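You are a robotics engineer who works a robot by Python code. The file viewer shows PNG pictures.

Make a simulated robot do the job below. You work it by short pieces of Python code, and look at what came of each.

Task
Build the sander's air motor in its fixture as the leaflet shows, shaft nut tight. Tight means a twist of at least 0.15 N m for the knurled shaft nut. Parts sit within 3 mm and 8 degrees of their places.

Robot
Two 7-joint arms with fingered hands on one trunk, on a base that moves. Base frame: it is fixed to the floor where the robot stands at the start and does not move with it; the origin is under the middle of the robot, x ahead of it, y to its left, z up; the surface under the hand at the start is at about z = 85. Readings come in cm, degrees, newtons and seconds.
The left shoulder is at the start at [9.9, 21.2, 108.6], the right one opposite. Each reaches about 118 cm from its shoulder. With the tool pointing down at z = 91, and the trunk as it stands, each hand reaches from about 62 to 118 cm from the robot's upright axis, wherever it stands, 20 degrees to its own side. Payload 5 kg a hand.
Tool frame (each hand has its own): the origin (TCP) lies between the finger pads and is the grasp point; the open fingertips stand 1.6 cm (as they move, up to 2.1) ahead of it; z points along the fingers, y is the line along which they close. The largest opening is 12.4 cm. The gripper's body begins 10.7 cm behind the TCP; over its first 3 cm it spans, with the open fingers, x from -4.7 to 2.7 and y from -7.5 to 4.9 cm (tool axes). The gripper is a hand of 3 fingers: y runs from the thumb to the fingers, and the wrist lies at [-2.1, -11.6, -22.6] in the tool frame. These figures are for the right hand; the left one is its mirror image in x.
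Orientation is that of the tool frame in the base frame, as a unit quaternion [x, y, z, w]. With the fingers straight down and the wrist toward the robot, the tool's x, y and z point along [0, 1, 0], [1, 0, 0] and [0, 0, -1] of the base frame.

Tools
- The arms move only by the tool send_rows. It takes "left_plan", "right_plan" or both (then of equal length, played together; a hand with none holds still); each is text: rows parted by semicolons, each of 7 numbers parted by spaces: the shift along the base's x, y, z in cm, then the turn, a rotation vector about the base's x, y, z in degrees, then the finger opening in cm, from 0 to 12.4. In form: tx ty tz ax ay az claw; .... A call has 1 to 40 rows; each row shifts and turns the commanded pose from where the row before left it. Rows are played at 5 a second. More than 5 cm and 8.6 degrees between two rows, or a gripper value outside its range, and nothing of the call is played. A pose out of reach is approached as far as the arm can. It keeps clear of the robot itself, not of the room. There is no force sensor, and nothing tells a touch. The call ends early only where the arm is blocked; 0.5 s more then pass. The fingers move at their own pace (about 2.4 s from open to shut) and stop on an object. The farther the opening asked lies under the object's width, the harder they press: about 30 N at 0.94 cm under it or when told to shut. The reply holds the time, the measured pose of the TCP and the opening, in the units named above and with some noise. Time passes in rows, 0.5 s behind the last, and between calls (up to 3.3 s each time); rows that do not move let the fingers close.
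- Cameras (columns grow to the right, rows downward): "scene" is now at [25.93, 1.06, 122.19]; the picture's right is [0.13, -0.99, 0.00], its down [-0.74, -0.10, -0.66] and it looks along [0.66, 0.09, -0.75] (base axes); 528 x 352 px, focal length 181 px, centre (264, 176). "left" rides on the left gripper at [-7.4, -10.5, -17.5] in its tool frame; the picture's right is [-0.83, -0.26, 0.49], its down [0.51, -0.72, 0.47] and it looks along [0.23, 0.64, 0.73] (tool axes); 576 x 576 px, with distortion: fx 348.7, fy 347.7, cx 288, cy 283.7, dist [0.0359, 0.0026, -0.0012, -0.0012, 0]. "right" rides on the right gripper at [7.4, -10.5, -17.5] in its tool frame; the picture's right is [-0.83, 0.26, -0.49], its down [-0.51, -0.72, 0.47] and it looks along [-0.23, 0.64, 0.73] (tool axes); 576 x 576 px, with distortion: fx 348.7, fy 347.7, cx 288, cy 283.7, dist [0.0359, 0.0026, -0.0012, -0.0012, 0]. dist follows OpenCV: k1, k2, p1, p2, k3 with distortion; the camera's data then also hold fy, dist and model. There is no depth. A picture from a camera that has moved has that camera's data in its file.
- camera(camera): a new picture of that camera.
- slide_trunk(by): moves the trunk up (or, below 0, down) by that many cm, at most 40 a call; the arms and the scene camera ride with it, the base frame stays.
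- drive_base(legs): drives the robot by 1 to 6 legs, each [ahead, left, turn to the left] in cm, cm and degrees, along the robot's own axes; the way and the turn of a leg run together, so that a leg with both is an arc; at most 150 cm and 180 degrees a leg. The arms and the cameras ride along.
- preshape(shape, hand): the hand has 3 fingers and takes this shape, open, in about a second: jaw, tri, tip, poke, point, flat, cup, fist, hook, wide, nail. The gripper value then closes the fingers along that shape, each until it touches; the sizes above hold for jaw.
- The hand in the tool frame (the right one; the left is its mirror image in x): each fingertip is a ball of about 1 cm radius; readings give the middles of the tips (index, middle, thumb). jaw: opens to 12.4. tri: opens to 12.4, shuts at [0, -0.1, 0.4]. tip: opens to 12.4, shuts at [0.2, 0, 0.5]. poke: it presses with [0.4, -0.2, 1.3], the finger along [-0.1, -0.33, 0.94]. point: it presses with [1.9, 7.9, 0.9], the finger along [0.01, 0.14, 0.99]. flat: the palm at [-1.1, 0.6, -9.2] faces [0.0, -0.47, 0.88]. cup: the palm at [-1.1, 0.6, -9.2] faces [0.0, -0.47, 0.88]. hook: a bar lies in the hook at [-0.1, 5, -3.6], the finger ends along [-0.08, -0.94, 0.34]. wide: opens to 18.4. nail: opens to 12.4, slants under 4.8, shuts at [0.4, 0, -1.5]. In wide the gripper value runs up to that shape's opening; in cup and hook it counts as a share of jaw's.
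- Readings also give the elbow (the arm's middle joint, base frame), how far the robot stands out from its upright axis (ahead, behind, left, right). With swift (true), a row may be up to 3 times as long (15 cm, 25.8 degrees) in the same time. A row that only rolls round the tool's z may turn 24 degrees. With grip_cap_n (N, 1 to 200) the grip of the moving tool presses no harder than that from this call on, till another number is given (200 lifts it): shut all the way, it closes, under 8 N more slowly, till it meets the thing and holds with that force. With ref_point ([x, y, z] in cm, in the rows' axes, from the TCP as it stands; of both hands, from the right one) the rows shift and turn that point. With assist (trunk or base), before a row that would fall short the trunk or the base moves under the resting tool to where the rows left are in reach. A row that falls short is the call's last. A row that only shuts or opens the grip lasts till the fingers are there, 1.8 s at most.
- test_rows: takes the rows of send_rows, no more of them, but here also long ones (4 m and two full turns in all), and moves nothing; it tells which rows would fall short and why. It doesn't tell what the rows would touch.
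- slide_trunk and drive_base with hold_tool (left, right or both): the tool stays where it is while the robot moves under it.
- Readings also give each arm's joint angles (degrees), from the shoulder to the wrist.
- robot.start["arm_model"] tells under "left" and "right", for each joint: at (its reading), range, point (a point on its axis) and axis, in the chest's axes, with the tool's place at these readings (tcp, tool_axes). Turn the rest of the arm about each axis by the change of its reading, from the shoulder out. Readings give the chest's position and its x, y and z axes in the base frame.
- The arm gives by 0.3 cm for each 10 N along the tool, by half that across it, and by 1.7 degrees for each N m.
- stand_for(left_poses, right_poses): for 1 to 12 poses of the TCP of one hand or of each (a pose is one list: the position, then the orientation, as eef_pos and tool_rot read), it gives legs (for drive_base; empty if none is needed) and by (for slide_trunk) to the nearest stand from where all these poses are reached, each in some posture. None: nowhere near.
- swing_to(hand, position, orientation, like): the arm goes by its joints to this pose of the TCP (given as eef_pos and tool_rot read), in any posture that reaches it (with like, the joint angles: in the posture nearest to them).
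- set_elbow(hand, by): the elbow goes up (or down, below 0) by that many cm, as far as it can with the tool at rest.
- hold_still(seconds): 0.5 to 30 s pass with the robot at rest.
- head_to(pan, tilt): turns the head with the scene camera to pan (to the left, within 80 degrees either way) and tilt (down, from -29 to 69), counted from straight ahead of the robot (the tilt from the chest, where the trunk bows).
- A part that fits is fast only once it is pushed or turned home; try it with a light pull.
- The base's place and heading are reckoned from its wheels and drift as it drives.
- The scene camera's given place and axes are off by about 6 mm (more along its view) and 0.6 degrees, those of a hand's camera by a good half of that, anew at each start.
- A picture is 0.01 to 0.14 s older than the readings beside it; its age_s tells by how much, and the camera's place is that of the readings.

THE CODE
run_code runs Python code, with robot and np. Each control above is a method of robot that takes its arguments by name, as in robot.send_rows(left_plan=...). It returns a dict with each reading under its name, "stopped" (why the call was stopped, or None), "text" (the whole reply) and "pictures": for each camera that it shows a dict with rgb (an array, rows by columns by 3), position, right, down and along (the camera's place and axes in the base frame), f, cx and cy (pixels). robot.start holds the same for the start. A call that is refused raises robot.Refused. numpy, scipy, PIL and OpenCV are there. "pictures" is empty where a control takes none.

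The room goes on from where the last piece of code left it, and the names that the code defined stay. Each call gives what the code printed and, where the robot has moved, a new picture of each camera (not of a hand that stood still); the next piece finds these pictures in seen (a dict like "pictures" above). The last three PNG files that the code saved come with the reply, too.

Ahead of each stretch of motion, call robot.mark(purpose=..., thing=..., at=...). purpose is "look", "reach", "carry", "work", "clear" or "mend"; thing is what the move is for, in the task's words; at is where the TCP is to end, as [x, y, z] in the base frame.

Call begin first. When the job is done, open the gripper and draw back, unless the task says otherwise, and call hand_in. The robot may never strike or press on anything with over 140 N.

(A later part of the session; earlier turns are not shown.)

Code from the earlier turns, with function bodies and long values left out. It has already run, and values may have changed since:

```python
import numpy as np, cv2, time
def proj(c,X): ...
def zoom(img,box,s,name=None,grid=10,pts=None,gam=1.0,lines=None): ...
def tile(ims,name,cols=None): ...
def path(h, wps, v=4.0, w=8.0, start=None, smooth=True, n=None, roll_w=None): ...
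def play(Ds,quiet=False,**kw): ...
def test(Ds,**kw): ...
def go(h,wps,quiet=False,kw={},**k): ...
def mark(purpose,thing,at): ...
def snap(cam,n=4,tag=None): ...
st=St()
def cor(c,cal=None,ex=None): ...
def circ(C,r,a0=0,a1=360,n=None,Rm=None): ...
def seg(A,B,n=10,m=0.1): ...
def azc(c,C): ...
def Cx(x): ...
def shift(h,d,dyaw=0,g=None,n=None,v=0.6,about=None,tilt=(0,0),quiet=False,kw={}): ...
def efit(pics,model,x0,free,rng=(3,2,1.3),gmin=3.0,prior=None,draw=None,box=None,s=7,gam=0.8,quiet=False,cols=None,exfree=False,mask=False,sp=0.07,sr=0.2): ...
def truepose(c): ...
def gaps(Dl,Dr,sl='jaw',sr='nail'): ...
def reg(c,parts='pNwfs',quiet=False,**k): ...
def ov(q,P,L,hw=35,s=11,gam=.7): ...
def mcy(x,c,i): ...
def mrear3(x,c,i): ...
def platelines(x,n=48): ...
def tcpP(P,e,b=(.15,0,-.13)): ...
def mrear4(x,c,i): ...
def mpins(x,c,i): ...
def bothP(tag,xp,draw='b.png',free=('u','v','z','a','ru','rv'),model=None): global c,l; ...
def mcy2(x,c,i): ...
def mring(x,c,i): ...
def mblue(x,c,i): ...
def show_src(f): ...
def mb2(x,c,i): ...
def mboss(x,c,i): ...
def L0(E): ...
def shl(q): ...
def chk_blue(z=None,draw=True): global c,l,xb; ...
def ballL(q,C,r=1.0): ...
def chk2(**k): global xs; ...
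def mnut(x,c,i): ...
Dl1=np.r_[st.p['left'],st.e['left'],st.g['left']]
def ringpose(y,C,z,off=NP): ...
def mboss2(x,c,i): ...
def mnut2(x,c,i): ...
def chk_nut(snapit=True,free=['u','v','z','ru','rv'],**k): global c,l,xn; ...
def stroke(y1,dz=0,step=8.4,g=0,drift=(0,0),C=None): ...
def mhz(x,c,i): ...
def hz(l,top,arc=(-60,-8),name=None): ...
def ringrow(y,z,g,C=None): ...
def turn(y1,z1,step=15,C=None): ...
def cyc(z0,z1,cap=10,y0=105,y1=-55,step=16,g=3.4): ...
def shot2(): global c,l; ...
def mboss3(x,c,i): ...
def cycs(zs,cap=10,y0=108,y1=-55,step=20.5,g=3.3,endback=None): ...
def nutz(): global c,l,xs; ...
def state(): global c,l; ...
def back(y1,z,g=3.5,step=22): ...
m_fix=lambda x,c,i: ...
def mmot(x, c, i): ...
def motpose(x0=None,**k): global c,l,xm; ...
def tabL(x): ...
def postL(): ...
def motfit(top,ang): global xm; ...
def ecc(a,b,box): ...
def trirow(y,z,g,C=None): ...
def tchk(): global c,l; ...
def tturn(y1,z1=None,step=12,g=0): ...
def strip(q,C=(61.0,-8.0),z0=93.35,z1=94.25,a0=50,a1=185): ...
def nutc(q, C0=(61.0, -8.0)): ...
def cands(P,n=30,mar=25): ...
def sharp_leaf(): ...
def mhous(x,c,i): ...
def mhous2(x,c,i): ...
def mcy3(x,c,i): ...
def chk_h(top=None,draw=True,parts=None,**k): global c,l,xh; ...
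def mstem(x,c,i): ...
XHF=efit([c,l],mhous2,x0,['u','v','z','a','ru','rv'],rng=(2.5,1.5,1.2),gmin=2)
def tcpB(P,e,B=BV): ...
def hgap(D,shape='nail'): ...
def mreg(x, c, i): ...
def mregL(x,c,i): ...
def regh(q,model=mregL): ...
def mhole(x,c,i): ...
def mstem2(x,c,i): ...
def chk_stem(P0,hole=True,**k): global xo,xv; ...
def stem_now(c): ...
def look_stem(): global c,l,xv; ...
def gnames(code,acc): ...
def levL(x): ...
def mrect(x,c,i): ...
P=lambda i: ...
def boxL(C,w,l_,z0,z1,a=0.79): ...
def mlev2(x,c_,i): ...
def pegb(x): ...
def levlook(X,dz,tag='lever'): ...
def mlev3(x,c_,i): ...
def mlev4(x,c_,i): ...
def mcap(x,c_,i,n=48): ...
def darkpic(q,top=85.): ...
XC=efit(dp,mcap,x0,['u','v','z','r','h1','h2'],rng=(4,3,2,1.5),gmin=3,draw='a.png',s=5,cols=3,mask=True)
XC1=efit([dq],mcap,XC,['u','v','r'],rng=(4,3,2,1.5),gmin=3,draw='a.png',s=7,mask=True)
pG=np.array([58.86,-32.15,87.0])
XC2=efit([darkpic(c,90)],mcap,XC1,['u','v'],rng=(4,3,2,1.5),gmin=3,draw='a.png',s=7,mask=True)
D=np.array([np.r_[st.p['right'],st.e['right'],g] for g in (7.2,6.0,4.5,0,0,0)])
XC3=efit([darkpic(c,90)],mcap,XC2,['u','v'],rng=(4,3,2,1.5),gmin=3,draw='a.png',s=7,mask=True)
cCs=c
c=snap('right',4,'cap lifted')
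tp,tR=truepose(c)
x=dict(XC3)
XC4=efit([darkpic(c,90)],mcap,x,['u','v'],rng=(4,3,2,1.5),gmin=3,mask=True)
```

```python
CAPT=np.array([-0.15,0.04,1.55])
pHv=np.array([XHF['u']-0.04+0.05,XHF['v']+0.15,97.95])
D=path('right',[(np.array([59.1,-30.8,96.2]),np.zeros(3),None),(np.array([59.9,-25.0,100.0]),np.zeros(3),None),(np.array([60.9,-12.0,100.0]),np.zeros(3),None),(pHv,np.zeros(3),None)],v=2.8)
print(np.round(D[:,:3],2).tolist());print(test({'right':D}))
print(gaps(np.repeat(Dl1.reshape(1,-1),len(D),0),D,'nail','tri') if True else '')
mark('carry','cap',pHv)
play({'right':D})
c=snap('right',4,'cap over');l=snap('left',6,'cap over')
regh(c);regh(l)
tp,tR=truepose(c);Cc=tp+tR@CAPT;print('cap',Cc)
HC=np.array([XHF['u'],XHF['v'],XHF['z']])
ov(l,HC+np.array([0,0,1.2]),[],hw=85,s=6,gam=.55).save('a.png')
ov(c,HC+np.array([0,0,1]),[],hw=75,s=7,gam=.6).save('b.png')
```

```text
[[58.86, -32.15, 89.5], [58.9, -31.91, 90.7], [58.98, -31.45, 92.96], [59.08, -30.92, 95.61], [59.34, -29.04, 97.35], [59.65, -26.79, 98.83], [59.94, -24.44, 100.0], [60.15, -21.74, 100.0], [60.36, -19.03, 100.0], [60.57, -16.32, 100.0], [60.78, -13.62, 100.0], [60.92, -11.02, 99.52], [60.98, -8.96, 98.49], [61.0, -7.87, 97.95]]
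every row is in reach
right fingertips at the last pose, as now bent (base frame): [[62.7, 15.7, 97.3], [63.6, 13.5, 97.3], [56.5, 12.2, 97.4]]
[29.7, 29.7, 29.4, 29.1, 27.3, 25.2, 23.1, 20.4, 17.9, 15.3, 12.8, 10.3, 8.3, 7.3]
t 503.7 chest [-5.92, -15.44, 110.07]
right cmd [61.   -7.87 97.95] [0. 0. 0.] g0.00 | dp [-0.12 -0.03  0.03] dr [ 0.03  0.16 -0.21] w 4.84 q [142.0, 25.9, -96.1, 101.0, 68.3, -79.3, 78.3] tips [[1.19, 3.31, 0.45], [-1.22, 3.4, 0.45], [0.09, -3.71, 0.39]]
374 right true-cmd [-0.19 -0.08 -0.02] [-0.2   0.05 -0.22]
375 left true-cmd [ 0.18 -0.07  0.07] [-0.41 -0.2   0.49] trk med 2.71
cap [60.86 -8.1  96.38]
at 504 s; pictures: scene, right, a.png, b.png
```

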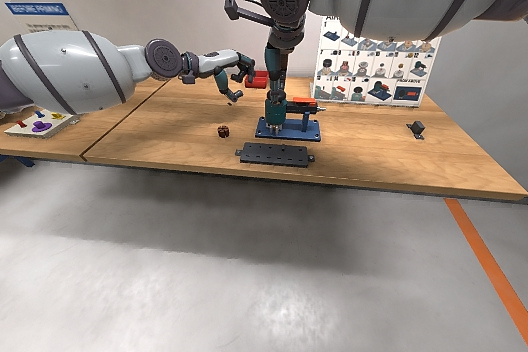

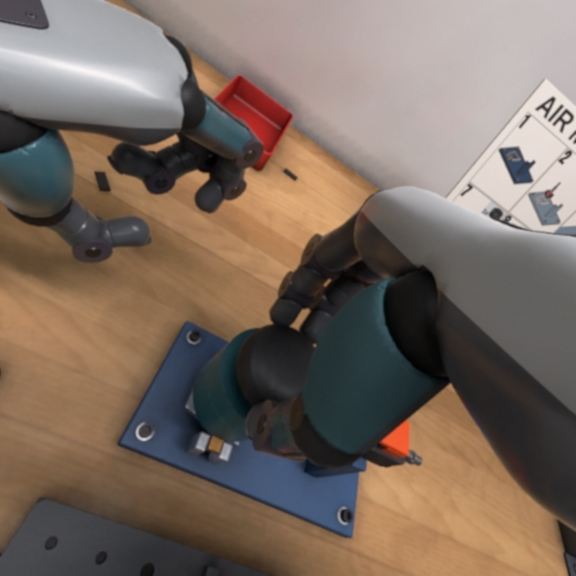

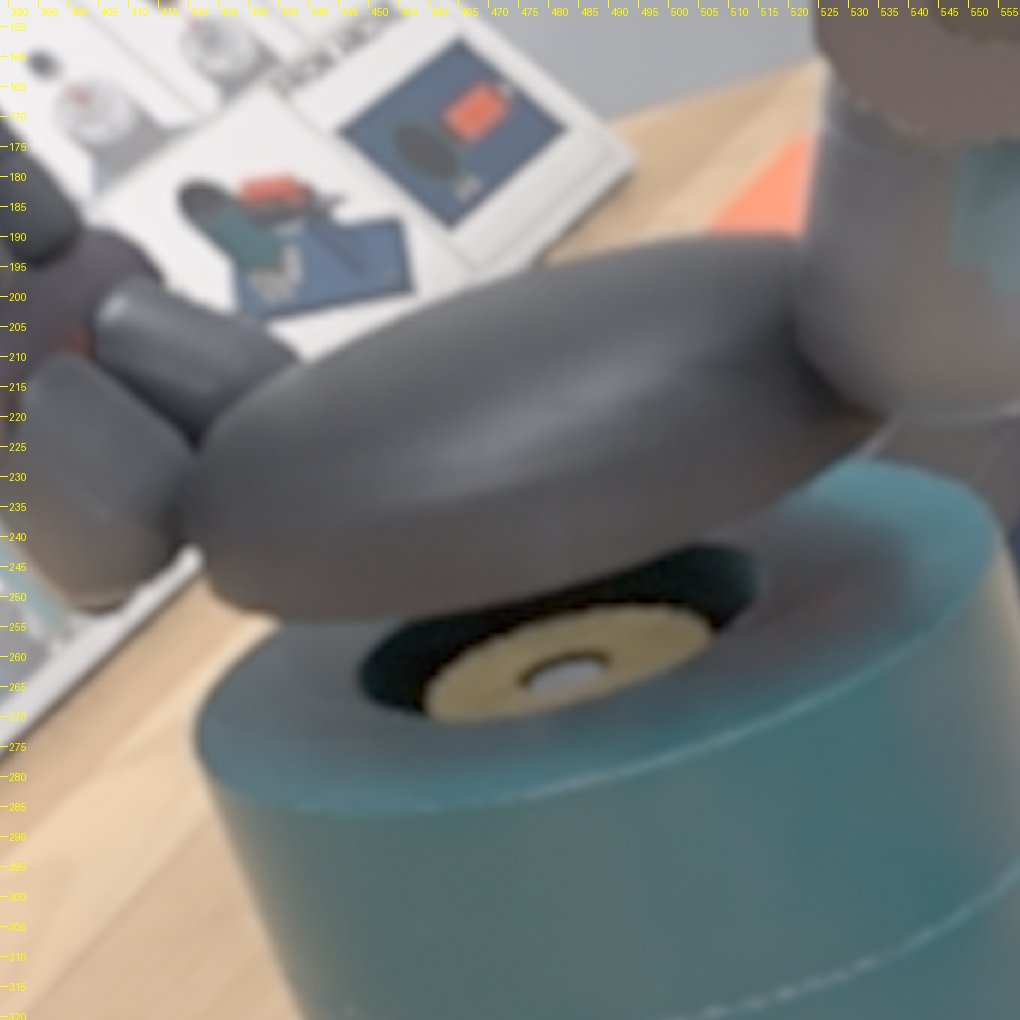

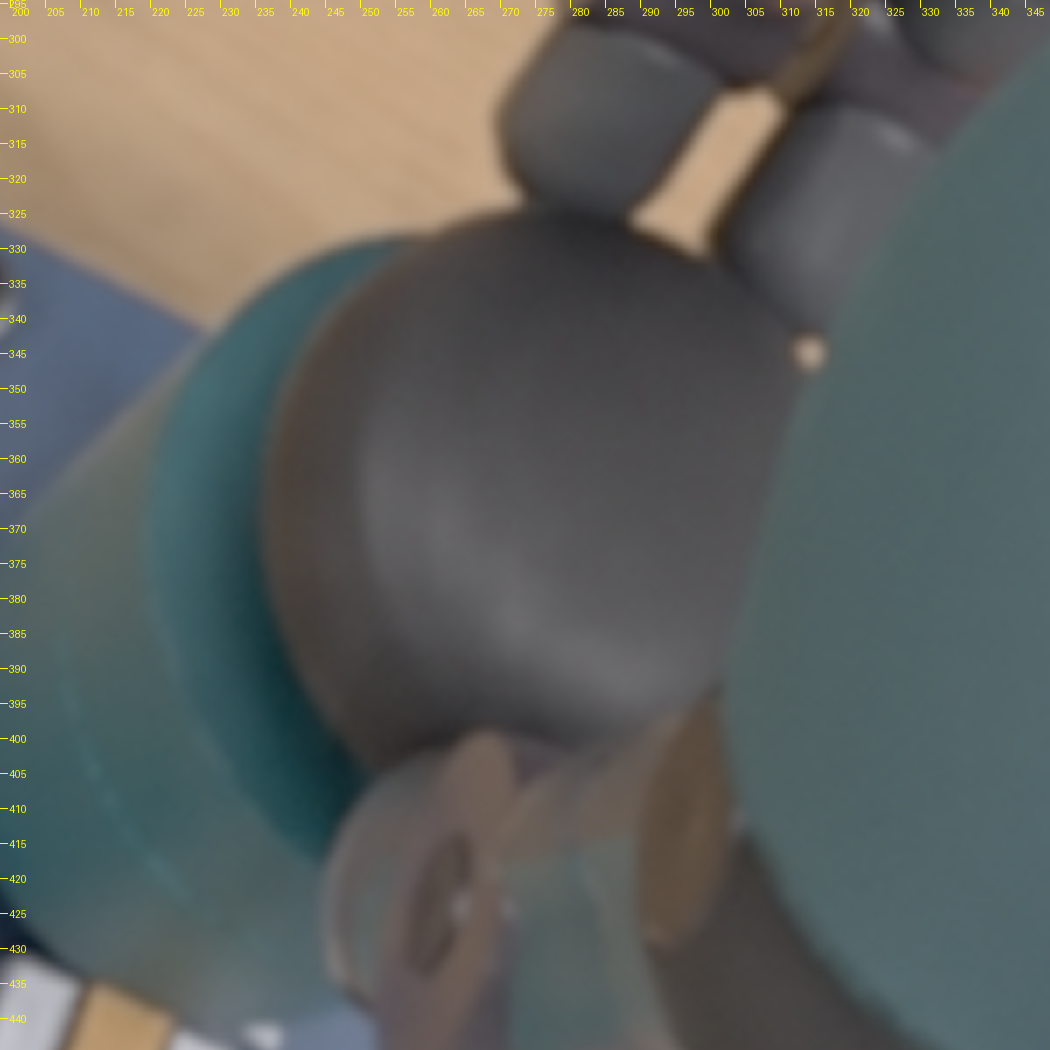

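```python
def mtop(x,c_,i):
    C=Cx(x);az=azc(c_,C);r=XHF['r']
    cam=np.array(c_['position']);dh=np.linalg.norm((cam-C)[:2]);ta=np.degrees(np.arccos(r/dh))
    out=[]
    if c_['cam']=='left':
        out=[circ(C,r,az-115,az+115,40)]
        for s in (-1,1):
            a=np.radians(az+s*ta);q=C+r*np.array([np.cos(a),np.sin(a),0]);out.append(seg(q+[0,0,-.3],q+[0,0,-4.5],10,.05))
    else:
        out=[circ(C,r,az-95,az+25,24)]
        a=np.radians(az-ta);q=C+r*np.array([np.cos(a),np.sin(a),0]);out.append(seg(q+[0,0,-.5],q+[0,0,-5.5],10,.05))
    return out
def mcap2(x,c_,i):
    (Ps,Ts),=mcap(x,c_,i,n=72);return [(Ps[x['keep'][i]],Ts[x['keep'][i]])]
def capfit(c,l,x0,free=('u','v','z','ru','rv'),draw='a.png',lref=None):
    l['ex']=(lref if lref is not None else P(369))['ex'].copy()
    xh=dict(u=XHF['u'],v=XHF['v'],z=XHF['z'],a=0,ru=0,rv=0)
    H=efit([c,l],mtop,xh,['u','v','z'],rng=(3,2,1.3),gmin=2,draw='b.png',s=4)
    x=dict(x0);keep=[]
    tp,tR=truepose(c);T=[tp+tR@np.array(t) for t in c['tips']]
    for i,q in enumerate((c,l)):
        cc=cor(q);(Ps,Ts),=mcap(x,cc,i,n=72);uv=proj(cc,Ps);k=np.ones(len(Ps),bool)
        if i==0: k=(uv[:,1]<398)&(uv[:,0]<312)&((uv[:,0]<270)|((uv[:,0]>290)&(uv[:,0]<298)))&~((uv[:,0]>262)&(uv[:,1]>360))
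        else:
            for j,t in enumerate(T):
                tu=proj(cc,t)[0];rad=(1.25 if j==2 else .95)*450/np.linalg.norm(t-cc['position'])
                if j!=1: k&=np.linalg.norm(uv-tu,axis=1)>rad
            k&=uv[:,0]<proj(cc,T[2])[0][0]-22+(uv[:,1]>proj(cc,T[2])[0][1]+18)*10
        keep.append(k)
    x['keep']=keep
    X=efit([c,l],mcap2,x,list(free),rng=(5,3,2,1.3),gmin=1.5,draw=draw,s=6)
    print('cap - housing',Cx(X)-Cx(H))
    return X,H
x0=dict(XC);x0.update(u=Cc[0],v=Cc[1],z=Cc[2])
XK,H=capfit(c,l,x0,free=('u','v','z','ru','rv','h1','h2'))
```

```text
u=60.975(0.01) v=-7.961(0.01) z=94.941(0.01) | n [(29, 34), (57, 60)] med 0.25 
u=60.796(0.01) v=-7.941(0.01) z=96.472(0.02) ru=0.404(0.53) rv=-1.442(0.32) h1=0.973(0.04) h2=0.635(0.07) | n [(24, 26), (45, 46)] med 0.17 
cap - housing [-0.18  0.02  1.53]
at 504 s; pictures: b.png, a.png
```

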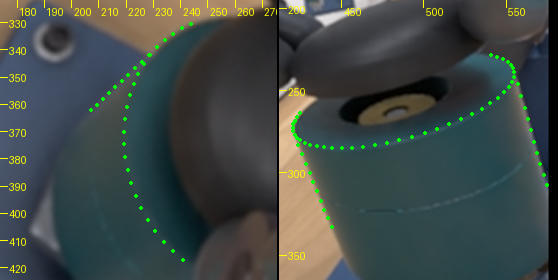

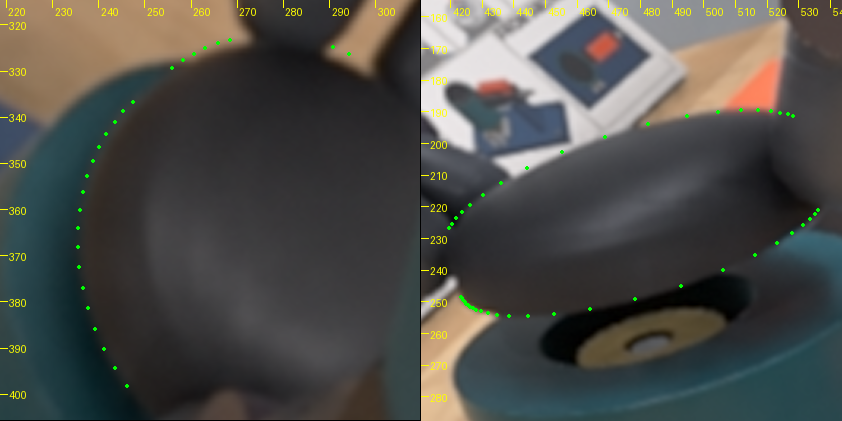

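```python
mark('carry','cap',st.p['right']+np.array([0.17,0,-1.0]))
shift('right',(0.17,-0.02,-1.0),about=Cx(XK),tilt=(-0.2,1.0),n=4)
c=snap('right',4,'cap low');l=snap('left',6,'cap low')
regh(c)
x0=dict(XK);x0['u']+=.17;x0['z']-=1.0;x0['rv']+=1
XK2,H2=capfit(c,l,x0)
ov(l,HC+np.array([0,0,.8]),[],hw=80,s=7,gam=.55).save('c.png')
```

```text
t 505.1 chest [-5.97, -15.48, 111.12]
right cmd [61.2  -7.88 96.95] [-0.   1.  -0.2] g0.00 | dp [-0.26  0.01 -0.14] dr [ 0.21 -0.01 -0.37] w 4.88 q [140.0, 25.7, -96.5, 100.2, 67.6, -78.6, 78.1] tips [[1.19, 3.31, 0.45], [-1.22, 3.4, 0.45], [0.02, -3.62, 0.36]]
376 right true-cmd [-0.1  -0.06 -0.06] [-0.23 -0.17 -0.01]
u=60.967(0.01) v=-7.970(0.01) z=94.963(0.01) | n [(32, 34), (53, 60)] med 0.21 
u=61.121(0.01) v=-7.997(0.01) z=95.428(0.01) ru=0.662(0.25) rv=-0.302(0.22) | n [(22, 25), (35, 39)] med 0.13 
cap - housing [ 0.15 -0.03  0.46]
at 505 s; pictures: scene, right, b.png, a.png, c.png
```

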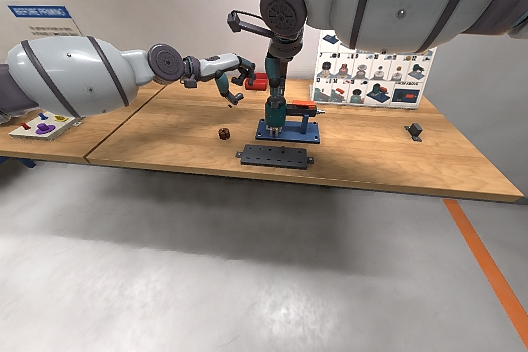

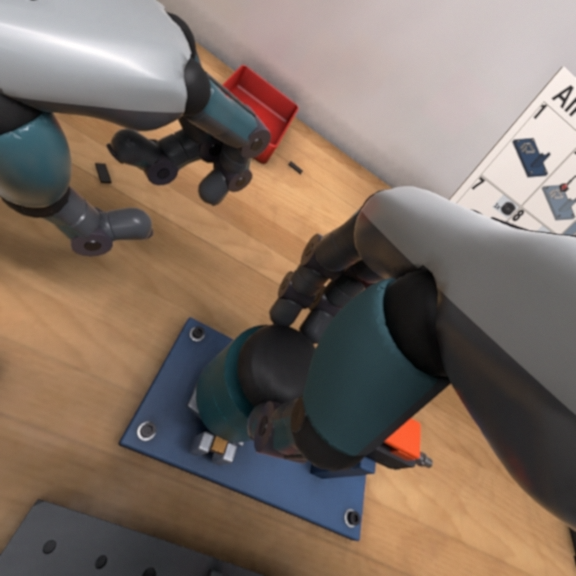

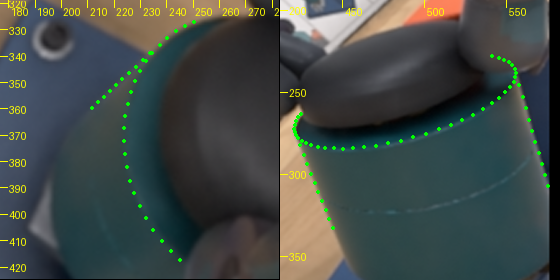

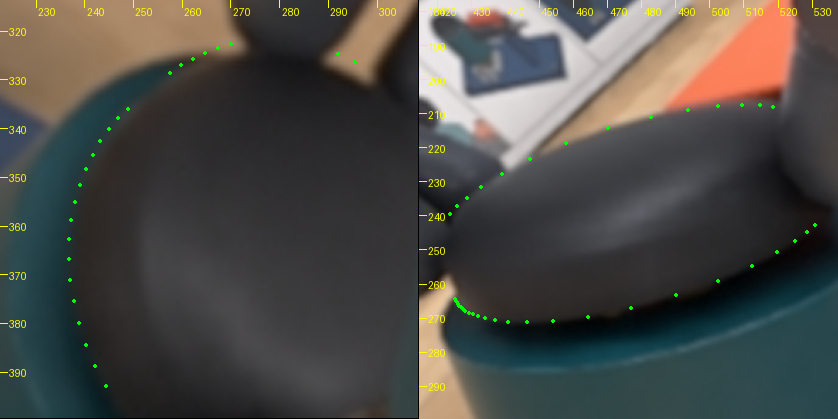

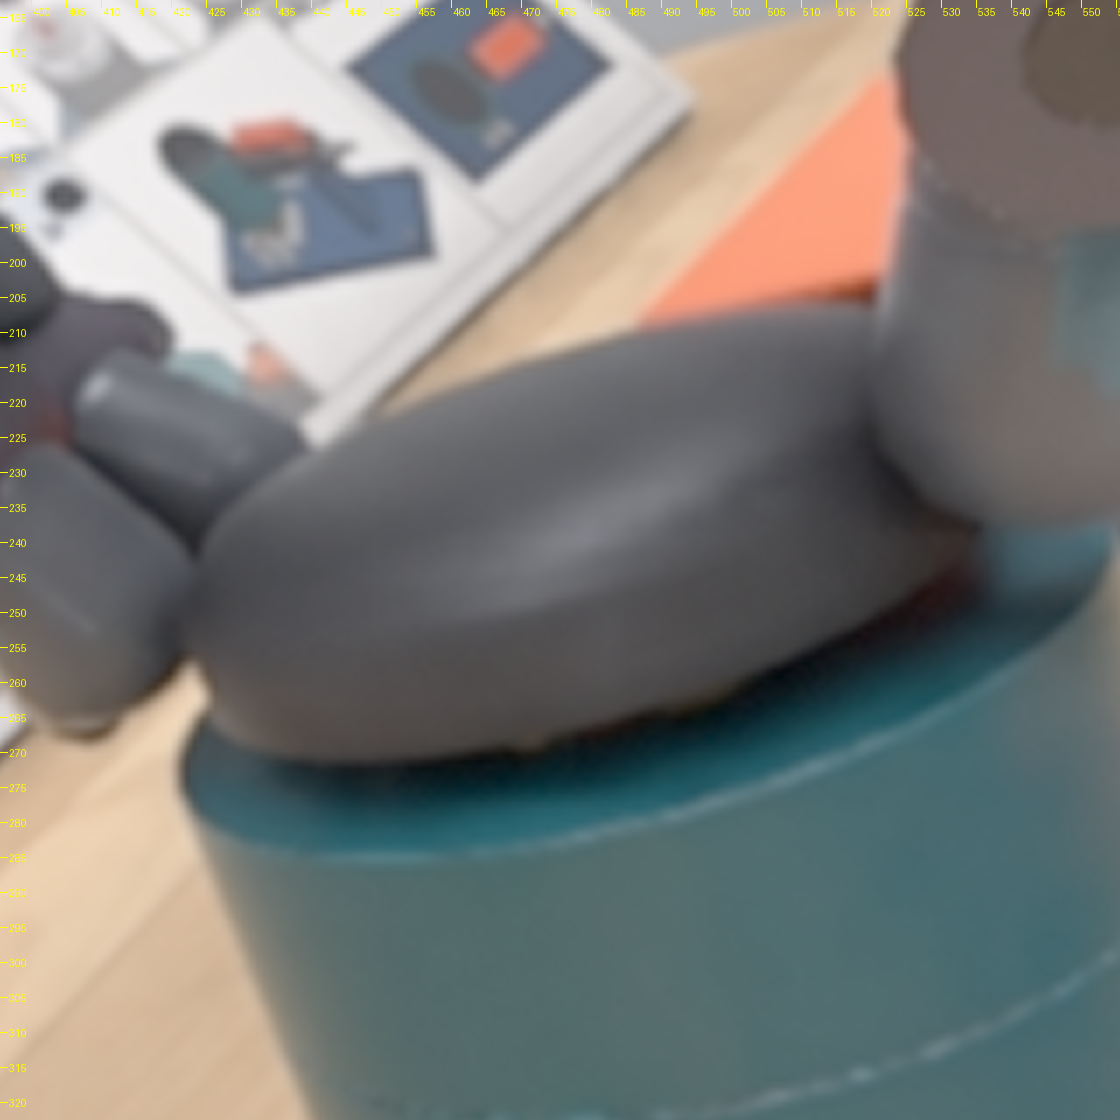

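```python
cB,lB=c,l;cA,lA=P(374),P(375)
x0=dict(XK);x0['rf']=0.1
XKa,Ha=capfit(cA,lA,x0,free=('u','v','z','ru','rv','h1','h2','r'),draw='c.png')
x0=dict(XKa);x0['u']+=.22;x0['z']-=1.0;x0['rv']+=1
XKb,Hb_=capfit(cB,lB,x0,free=('u','v','z','ru','rv','h1','h2','r'))
for q,X in ((cA,XKa),(cB,XKb)):
    tp,tR=truepose(q);print('tool',tR.T@(Cx(X)-tp),'tcp',tp)
```

```text
u=60.975(0.01) v=-7.961(0.01) z=94.941(0.01) | n [(29, 34), (57, 60)] med 0.25 
u=60.773(0.01) v=-8.062(0.03) z=96.557(0.03) ru=-1.751(0.74) rv=-1.065(0.36) h1=0.518(0.08) h2=1.017(0.06) r=2.932(0.02) | n [(25, 26), (42, 42)] med 0.18 
cap - housing [-0.2  -0.1   1.62]
u=60.967(0.01) v=-7.970(0.01) z=94.963(0.01) | n [(32, 34), (53, 60)] med 0.21 
u=61.093(0.01) v=-8.097(0.03) z=95.441(0.03) ru=0.285(0.76) rv=0.451(0.38) h1=0.982(0.06) h2=0.547(0.10) r=2.920(0.03) | n [(23, 25), (37, 39)] med 0.09 
cap - housing [ 0.13 -0.13  0.48]
tool [-0.11 -0.04  1.37] tcp [60.82 -7.94 97.93]
tool [-0.15  0.01  1.44] tcp [61.1  -7.94 96.88]
at 505 s; pictures: c.png, b.png, a.png
```

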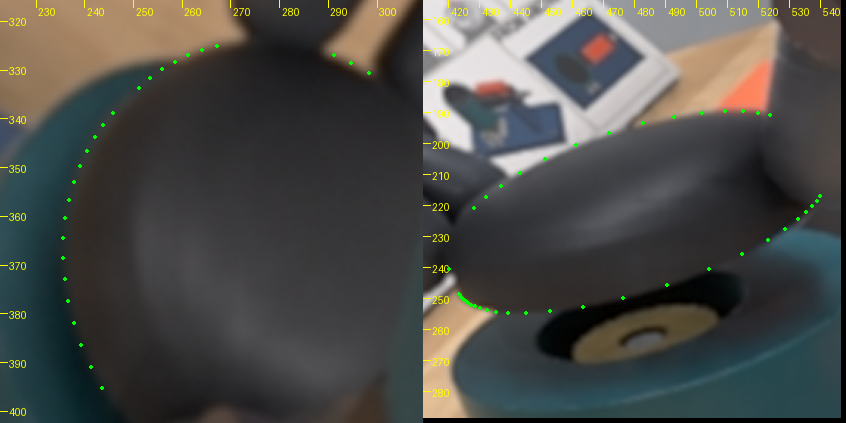

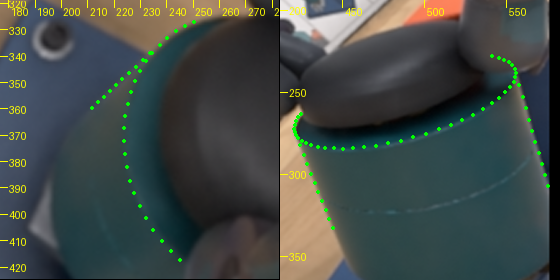

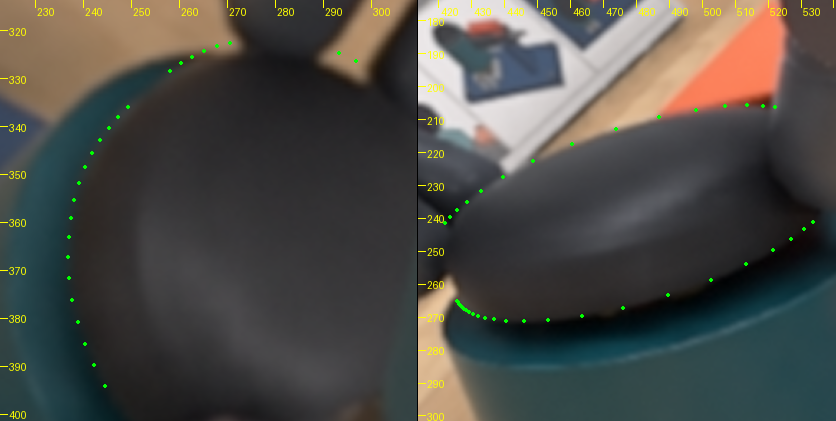

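```python
for r_ in (2.85,2.92):
  for (cq,lq,X) in ((cA,lA,XKa),(cB,lB,XKb)):
    x0=dict(X);x0.update(r=r_,h1=.55,h2=1.0,rf=.1,ru=-1.)
    if cq is cB: x0['z']+=.05;x0['u']-=.05
    Xo,Ho=capfit(cq,lq,x0,free=('u','v','z','ru','rv'),draw='a.png' if r_<2.9 else 'c.png')
    tp,tR=truepose(cq);print('   tool',tR.T@(Cx(Xo)-tp))
```

```text
u=60.975(0.01) v=-7.961(0.01) z=94.941(0.01) | n [(29, 34), (57, 60)] med 0.25 
u=60.803(0.01) v=-7.960(0.01) z=96.545(0.01) ru=-1.450(0.25) rv=-2.090(0.23) | n [(24, 25), (38, 42)] med 0.19 
cap - housing [-0.17  0.    1.6 ]
   tool [-0.01 -0.01  1.38]
u=60.967(0.01) v=-7.970(0.01) z=94.963(0.01) | n [(32, 34), (53, 60)] med 0.21 
u=61.136(0.01) v=-8.020(0.01) z=95.557(0.01) ru=-2.580(0.31) rv=-1.716(0.30) | n [(26, 26), (38, 40)] med 0.33 
cap - housing [ 0.17 -0.05  0.59]
   tool [-0.07  0.05  1.33]
u=60.975(0.01) v=-7.961(0.01) z=94.941(0.01) | n [(29, 34), (57, 60)] med 0.25 
u=60.775(0.01) v=-8.049(0.01) z=96.544(0.01) ru=-1.499(0.20) rv=-1.138(0.20) | n [(24, 25), (41, 41)] med 0.15 
cap - housing [-0.2  -0.09  1.6 ]
   tool [-0.1  -0.04  1.39]
u=60.967(0.01) v=-7.970(0.01) z=94.963(0.01) | n [(32, 34), (53, 60)] med 0.21 
u=61.136(0.01) v=-8.093(0.01) z=95.540(0.01) ru=-1.822(0.27) rv=-1.204(0.25) | n [(23, 25), (36, 39)] med 0.21 
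cap - housing [ 0.17 -0.12  0.58]
   tool [-0.14  0.05  1.34]
at 505 s; pictures: a.png, b.png, c.png
```

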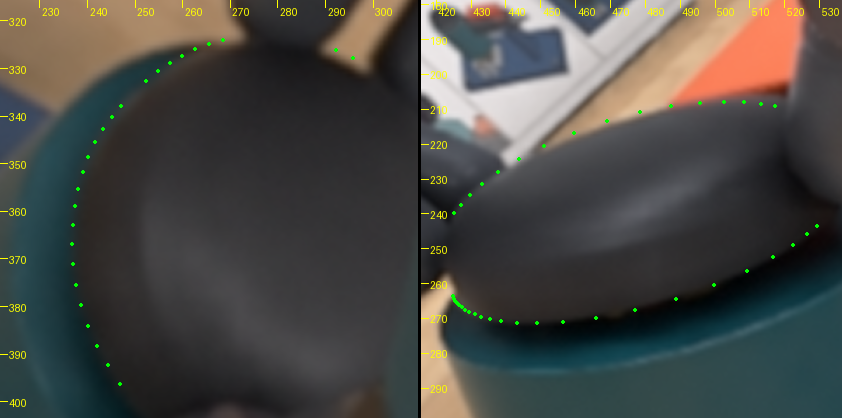

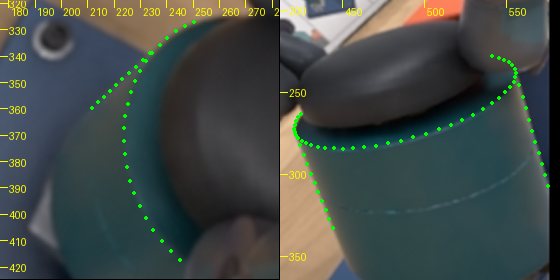

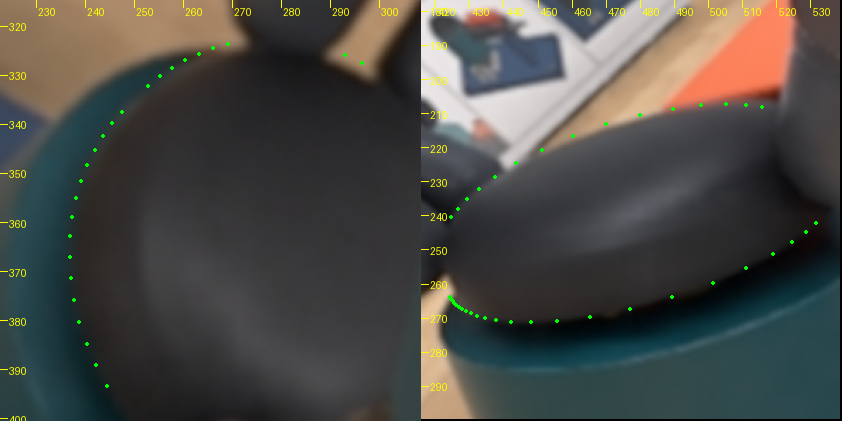

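```python
def rel(cq,lq,X0):
    xh=dict(u=XHF['u'],v=XHF['v'],z=94.9,a=0,ru=0,rv=0)
    Hr=efit([cq],mtop,xh,['u','v'],rng=(3,2,1.3),gmin=2,quiet=True)
    x=dict(X0);x['keep']=[X0['keep'][0]]
    Xr=efit([cq],mcap2,x,['u','v'],rng=(3,2,1.3),gmin=1.5,quiet=True)
    print('right: housing',Cx(Hr),'cap',Cx(Xr),'d',Cx(Xr)-Cx(Hr))
    def mside(x,c_,i): return mtop(x,c_,i)[1:]
    Hl=efit([lq],mside,xh,['u'],rng=(3,2,1.3),gmin=2,quiet=True)
    print('left: housing',Cx(Hl))
    return Hr,Xr,Hl
xa_=dict(XKa);xa_.update(r=2.88,h1=.55,h2=1.0,rf=.1,ru=-1.4,rv=-1.5,z=96.54)
_=rel(cA,lA,xa_)
xb_=dict(xa_);xb_.update(u=61.05,z=95.52,rv=-.7,keep=XKb['keep'])
Hr,Xr,Hl=rel(cB,lB,xb_)
def capL(x,q):
    (Ps,Ts),=mcap(x,cor(q),0,n=120);return np.vstack([Ps,Ps[:1]])
xx=dict(xb_);xx.update(u=Hl['u'],v=Hl['v'])
hl=circ(Cx(Hl),XHF['r'],0,360,90)[0]
ov(lB,HC+np.array([0,0,.8]),[capL(xx,lB),hl],hw=75,s=8,gam=.55).save('a.png')
xx=dict(xb_);xx.update(u=Hr['u'],v=Hr['v'])
ov(cB,HC+np.array([0,0,.8]),[capL(xx,cB),circ(Cx(Hr),XHF['r'],0,360,90)[0]],hw=62,s=9,gam=.55).save('b.png')
```

```text
right: housing [61.07 -7.97 94.9 ] cap [60.78 -8.   96.54] d [-0.28 -0.03  1.64]
left: housing [60.99 -8.02 94.9 ]
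right: housing [60.99 -7.99 94.9 ] cap [61.1  -8.06 95.52] d [ 0.11 -0.06  0.62]
left: housing [60.98 -8.02 94.9 ]
at 505 s; pictures: a.png, b.png
```

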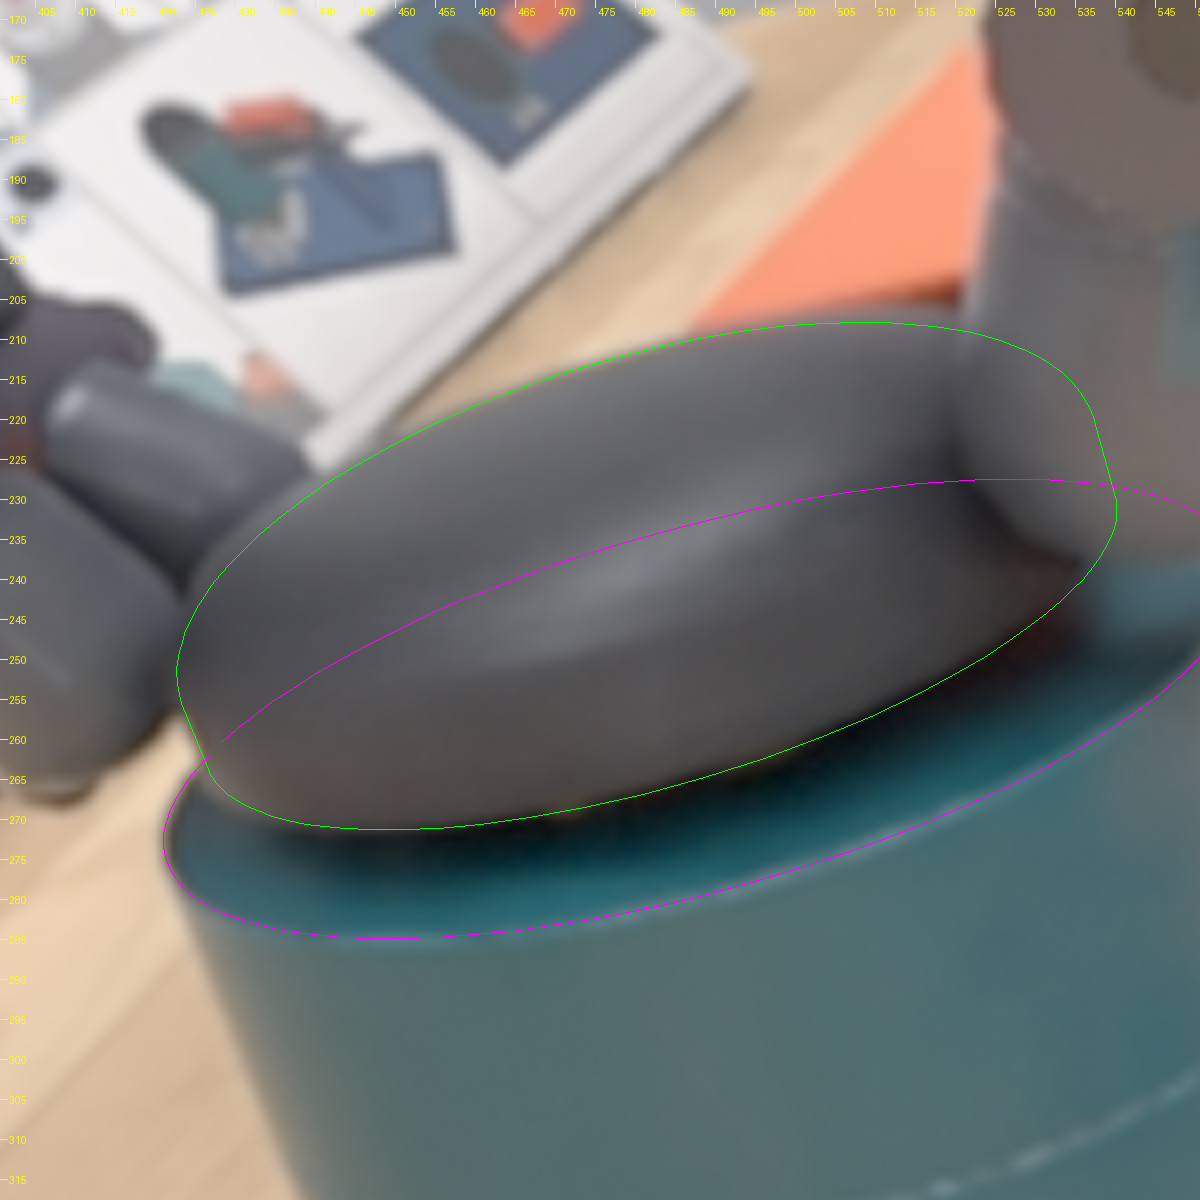

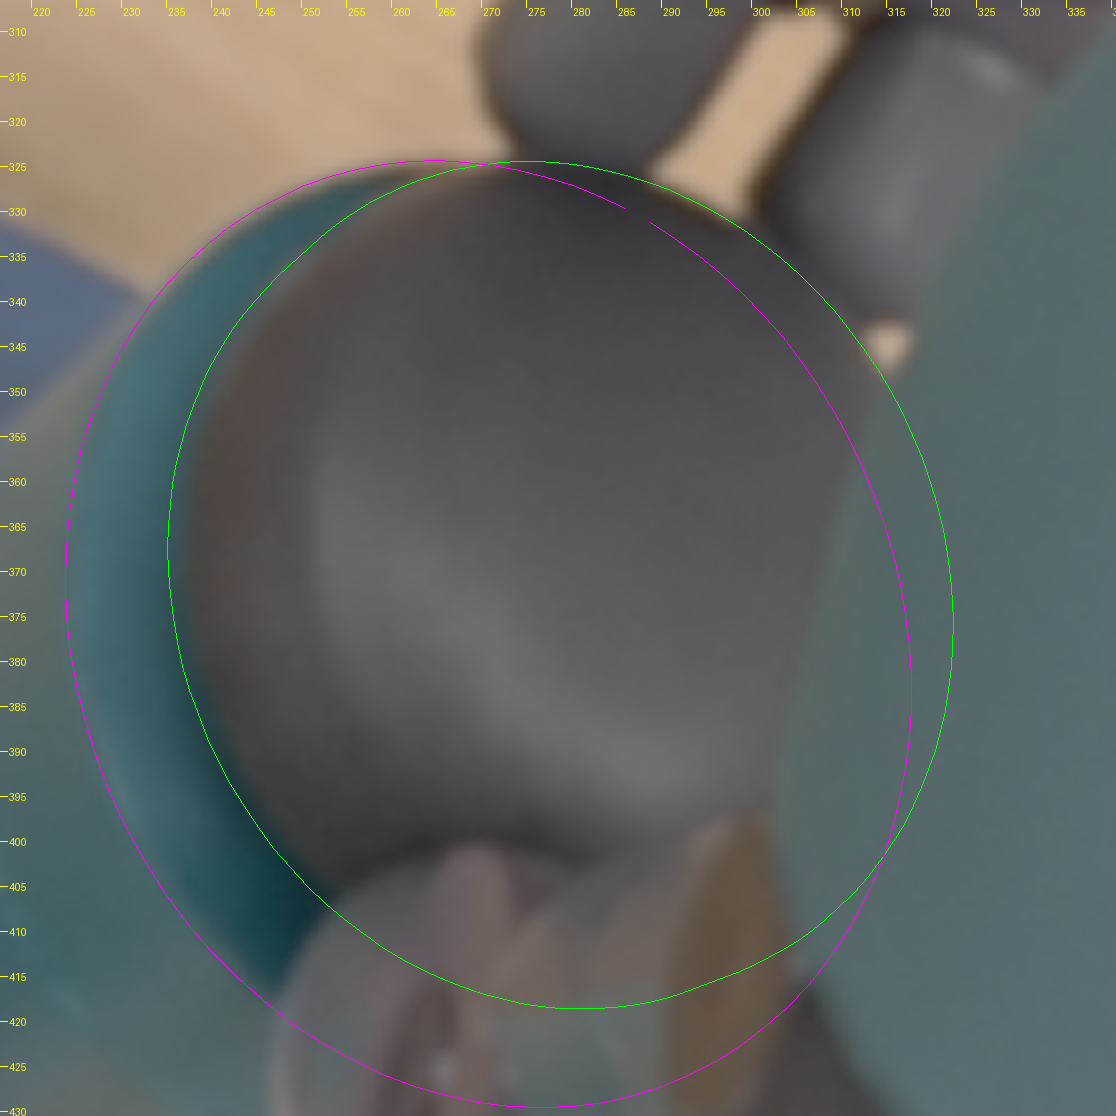

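```python
p0=st.p['right'].copy();e0=st.e['right'].copy();p1=p0+np.array([-0.02,0.06,0])
D=np.array([np.r_[p0,e0,0]]+[np.r_[p1+[0,0,-z],e0,0] for z in (.1,.28,.46,.62)])
mark('carry','cap',D[-1,:3])
play({'right':D})
def caplook(z,tag='cap'):
    c=snap('right',4,tag);l=snap('left',6,tag);regh(c);l['ex']=P(369)['ex'].copy()
    xh=dict(u=XHF['u'],v=XHF['v'],z=94.9,a=0,ru=0,rv=0)
    Hr=efit([c],mtop,xh,['u','v'],rng=(3,2,1.3),gmin=2,quiet=True)
    Hl=efit([l],lambda x,c_,i: mtop(x,c_,i)[1:],xh,['u'],rng=(3,2,1.3),gmin=2,quiet=True)
    print('housing',Cx(Hr),Cx(Hl))
    xx=dict(xb_);xx.update(u=Hl['u'],v=Hl['v'],z=z,ru=0,rv=0,r=2.85,h1=.65)
    ov(l,HC+np.array([0,0,.6]),[capL(xx,l),circ(Cx(Hl),XHF['r'],0,360,90)[0]],hw=75,s=7,gam=.55).save('a.png')
    xx.update(u=Hr['u'],v=Hr['v'])
    ov(c,HC+np.array([0,0,.6]),[capL(xx,c),circ(Cx(Hr),XHF['r'],0,360,90)[0]],hw=62,s=7,gam=.55).save('b.png')
    return c,l
c,l=caplook(94.9)
```

```text
t 506.2 chest [-6.02, -15.5, 111.13]
right cmd [61.18 -7.82 96.33] [-0.   1.  -0.2] g0.00 | dp [-0.02 -0.    0.13] dr [ 0.06 -0.4  -0.21] w 4.91 q [139.6, 25.6, -96.6, 100.4, 66.8, -78.5, 78.4] tips [[1.19, 3.31, 0.45], [-1.22, 3.4, 0.45], [0.02, -3.62, 0.36]]
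378 right true-cmd [-0.06 -0.12  0.15] [-0.27 -0.64 -0.13]
housing [61.  -8.  94.9] [61.01 -8.02 94.9 ]
at 506 s; pictures: scene, right, a.png, b.png
```

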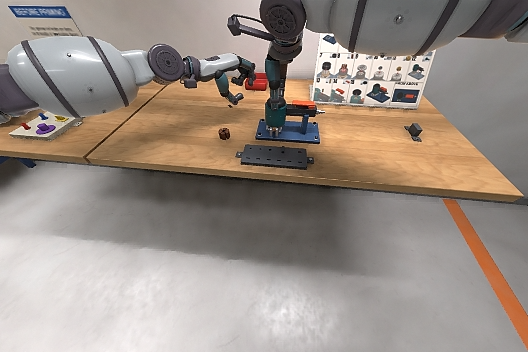

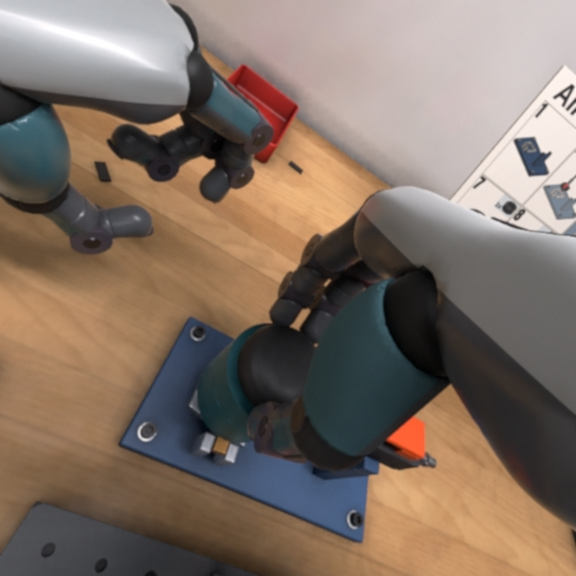

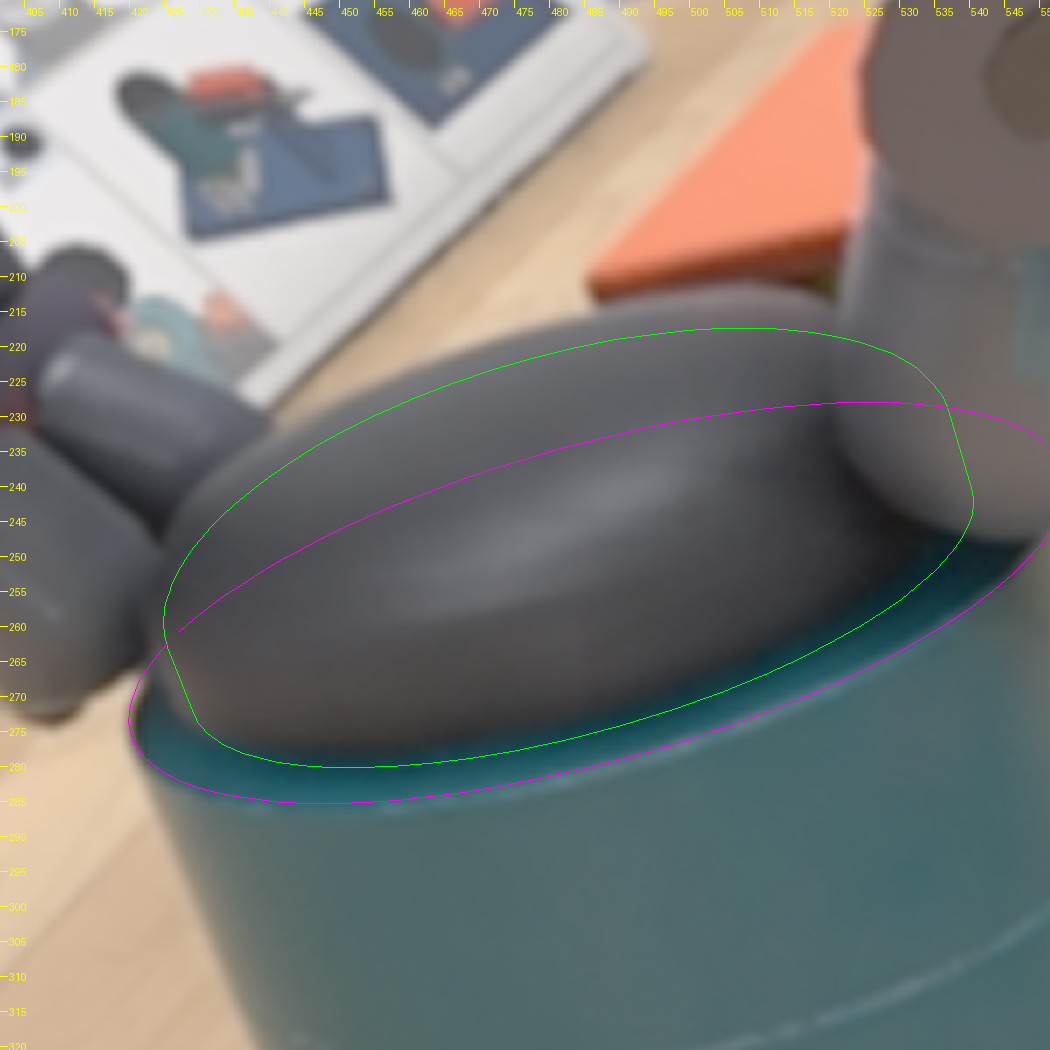

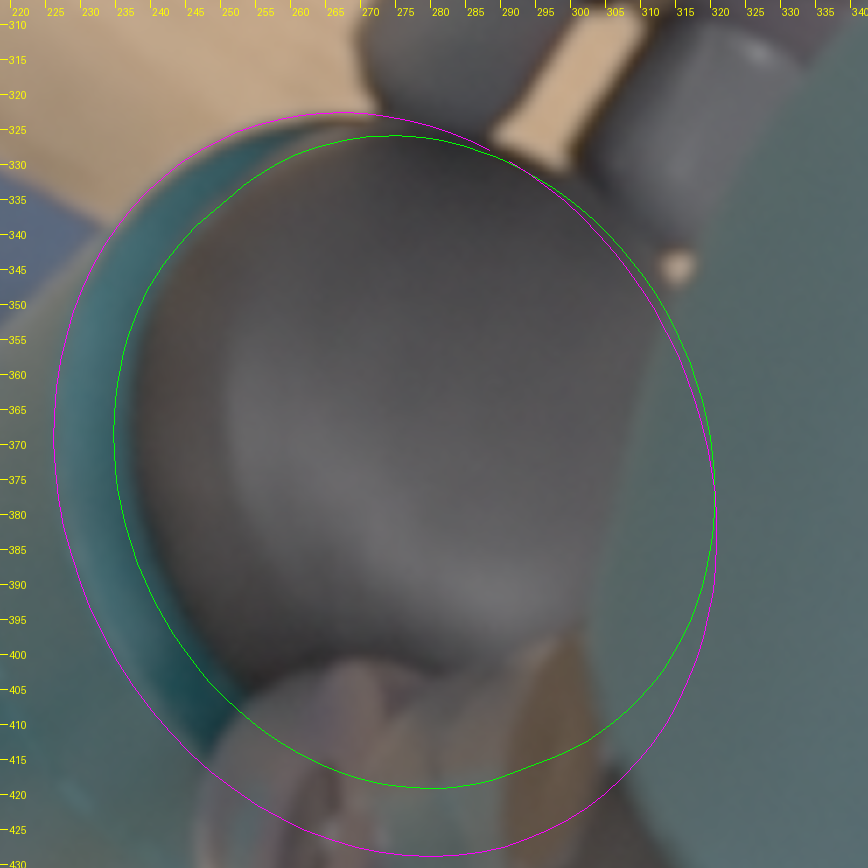

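```python
cC,lC=c,l
def mcap3(x,c_,i):
    (Ps,Ts),=mcap(x,c_,i,n=120);k=x['k'];return [(Ps[k],Ts[k])]
def leftfit(lq,x0,free,draw=None):
    x=dict(x0);cc=cor(lq);(Ps,Ts),=mcap(x,cc,0,n=120);uv=proj(cc,Ps);cen=uv.mean(0)
    top=(uv[:,1]<cen[1]-(uv[:,0]-cen[0])*.33)
    x['k']=np.where(top,(uv[:,0]>443)&(uv[:,0]<515),(uv[:,0]>428)&(uv[:,0]<520))
    return efit([lq],mcap3,x,free,rng=(3,2,1.3),gmin=1,draw=draw,s=7)
x0=dict(xa_);x0.update(v=-8.02,u=60.8,z=96.54,r=2.86,ru=0)
FA=leftfit(lA,x0,['u','z','rv','h1','h2','ru'],draw='c.png')
x0=dict(FA);x0.update(u=61.0,z=FA['z']-1.05,rv=FA['rv']+1)
FB=leftfit(lB,x0,['u','z','rv','ru'],draw='b.png')
x0=dict(FB);x0.update(z=FB['z']-.38)
FC=leftfit(lC,x0,['u','z','rv','ru'],draw='a.png')
```

```text
u=60.785(0.04) z=96.493(0.05) rv=-1.302(0.61) h1=0.886(0.08) h2=0.640(0.18) ru=-0.708(1.19) | n [(33, 33)] med 0.08 
u=61.124(0.02) z=95.478(0.01) rv=-0.394(0.35) ru=-0.493(0.19) | n [(40, 42)] med 0.08 
u=61.084(0.02) z=95.125(0.01) rv=1.373(0.37) ru=-2.827(0.18) | n [(40, 41)] med 0.27
at 506 s; pictures: c.png, b.png, a.png
```

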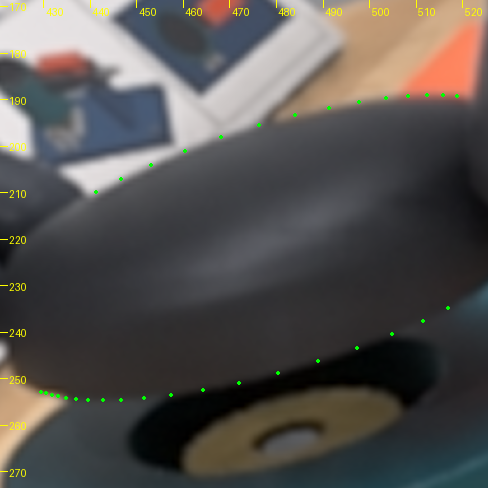

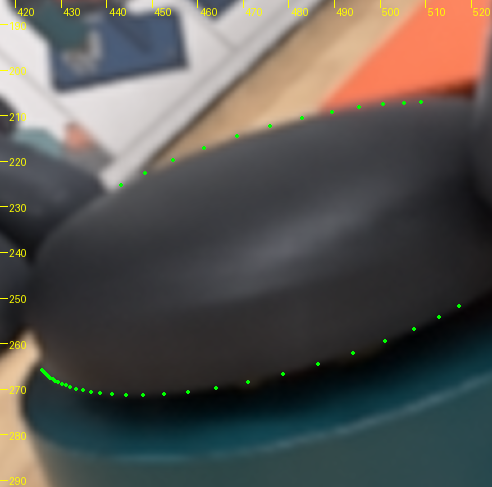

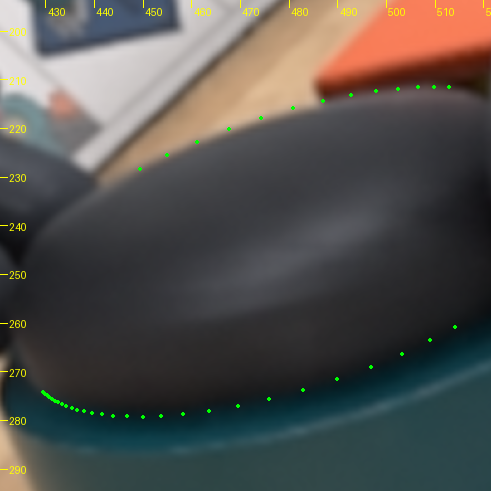

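```python
p0=st.p['right'].copy();e0=st.e['right'].copy()
D=np.array([np.r_[p0+d,e0,0] for d in ([0,0,0],[-.03,.01,.17],[-.09,.03,.17],[-.14,.04,.12],[-.14,.04,-.05],[-.14,.04,-.2])])
mark('carry','cap',D[-1,:3])
play({'right':D})
c,l=caplook(94.9)
tp,tR=truepose(c);print(tp)
x0=dict(FB);x0.update(z=95.0,u=61.0)
def topfit(lq,x0):
    x=dict(x0);cc=cor(lq);(Ps,Ts),=mcap(x,cc,0,n=120);uv=proj(cc,Ps);cen=uv.mean(0)
    x['k']=(uv[:,1]<cen[1]-(uv[:,0]-cen[0])*.33)&(uv[:,0]>443)&(uv[:,0]<515)
    return efit([lq],mcap3,x,['z','rv'],rng=(5,3,2,1.3),gmin=1)
for q,z in ((lB,95.48),(lC,95.2),(l,95.05)):
    x0['z']=z;topfit(q,x0)
```

```text
t 507.6 chest [-6.01, -15.51, 111.13]
right cmd [61.04 -7.78 96.13] [-0.   1.  -0.2] g0.00 | dp [-0.03 -0.06  0.44] dr [ 0.06 -0.4  -0.21] w 4.73 q [139.5, 25.6, -96.6, 100.6, 66.7, -78.7, 78.6] tips [[1.15, 3.09, 0.47], [-1.23, 3.21, 0.36], [0.02, -3.36, 0.28]]
380 right true-cmd [-0.   -0.13  0.26] [-0.03 -0.48 -0.17]
housing [60.94 -8.01 94.9 ] [60.93 -8.02 94.9 ]
[61.04 -7.91 96.39]
z=95.512(0.01) rv=1.436(0.91) | n [(10, 12)] med 0.21 
z=95.195(0.01) rv=0.993(0.53) | n [(13, 13)] med 0.15 
z=94.999(0.01) rv=1.249(0.53) | n [(12, 12)] med 0.13
at 508 s; pictures: scene, a.png, b.png
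```

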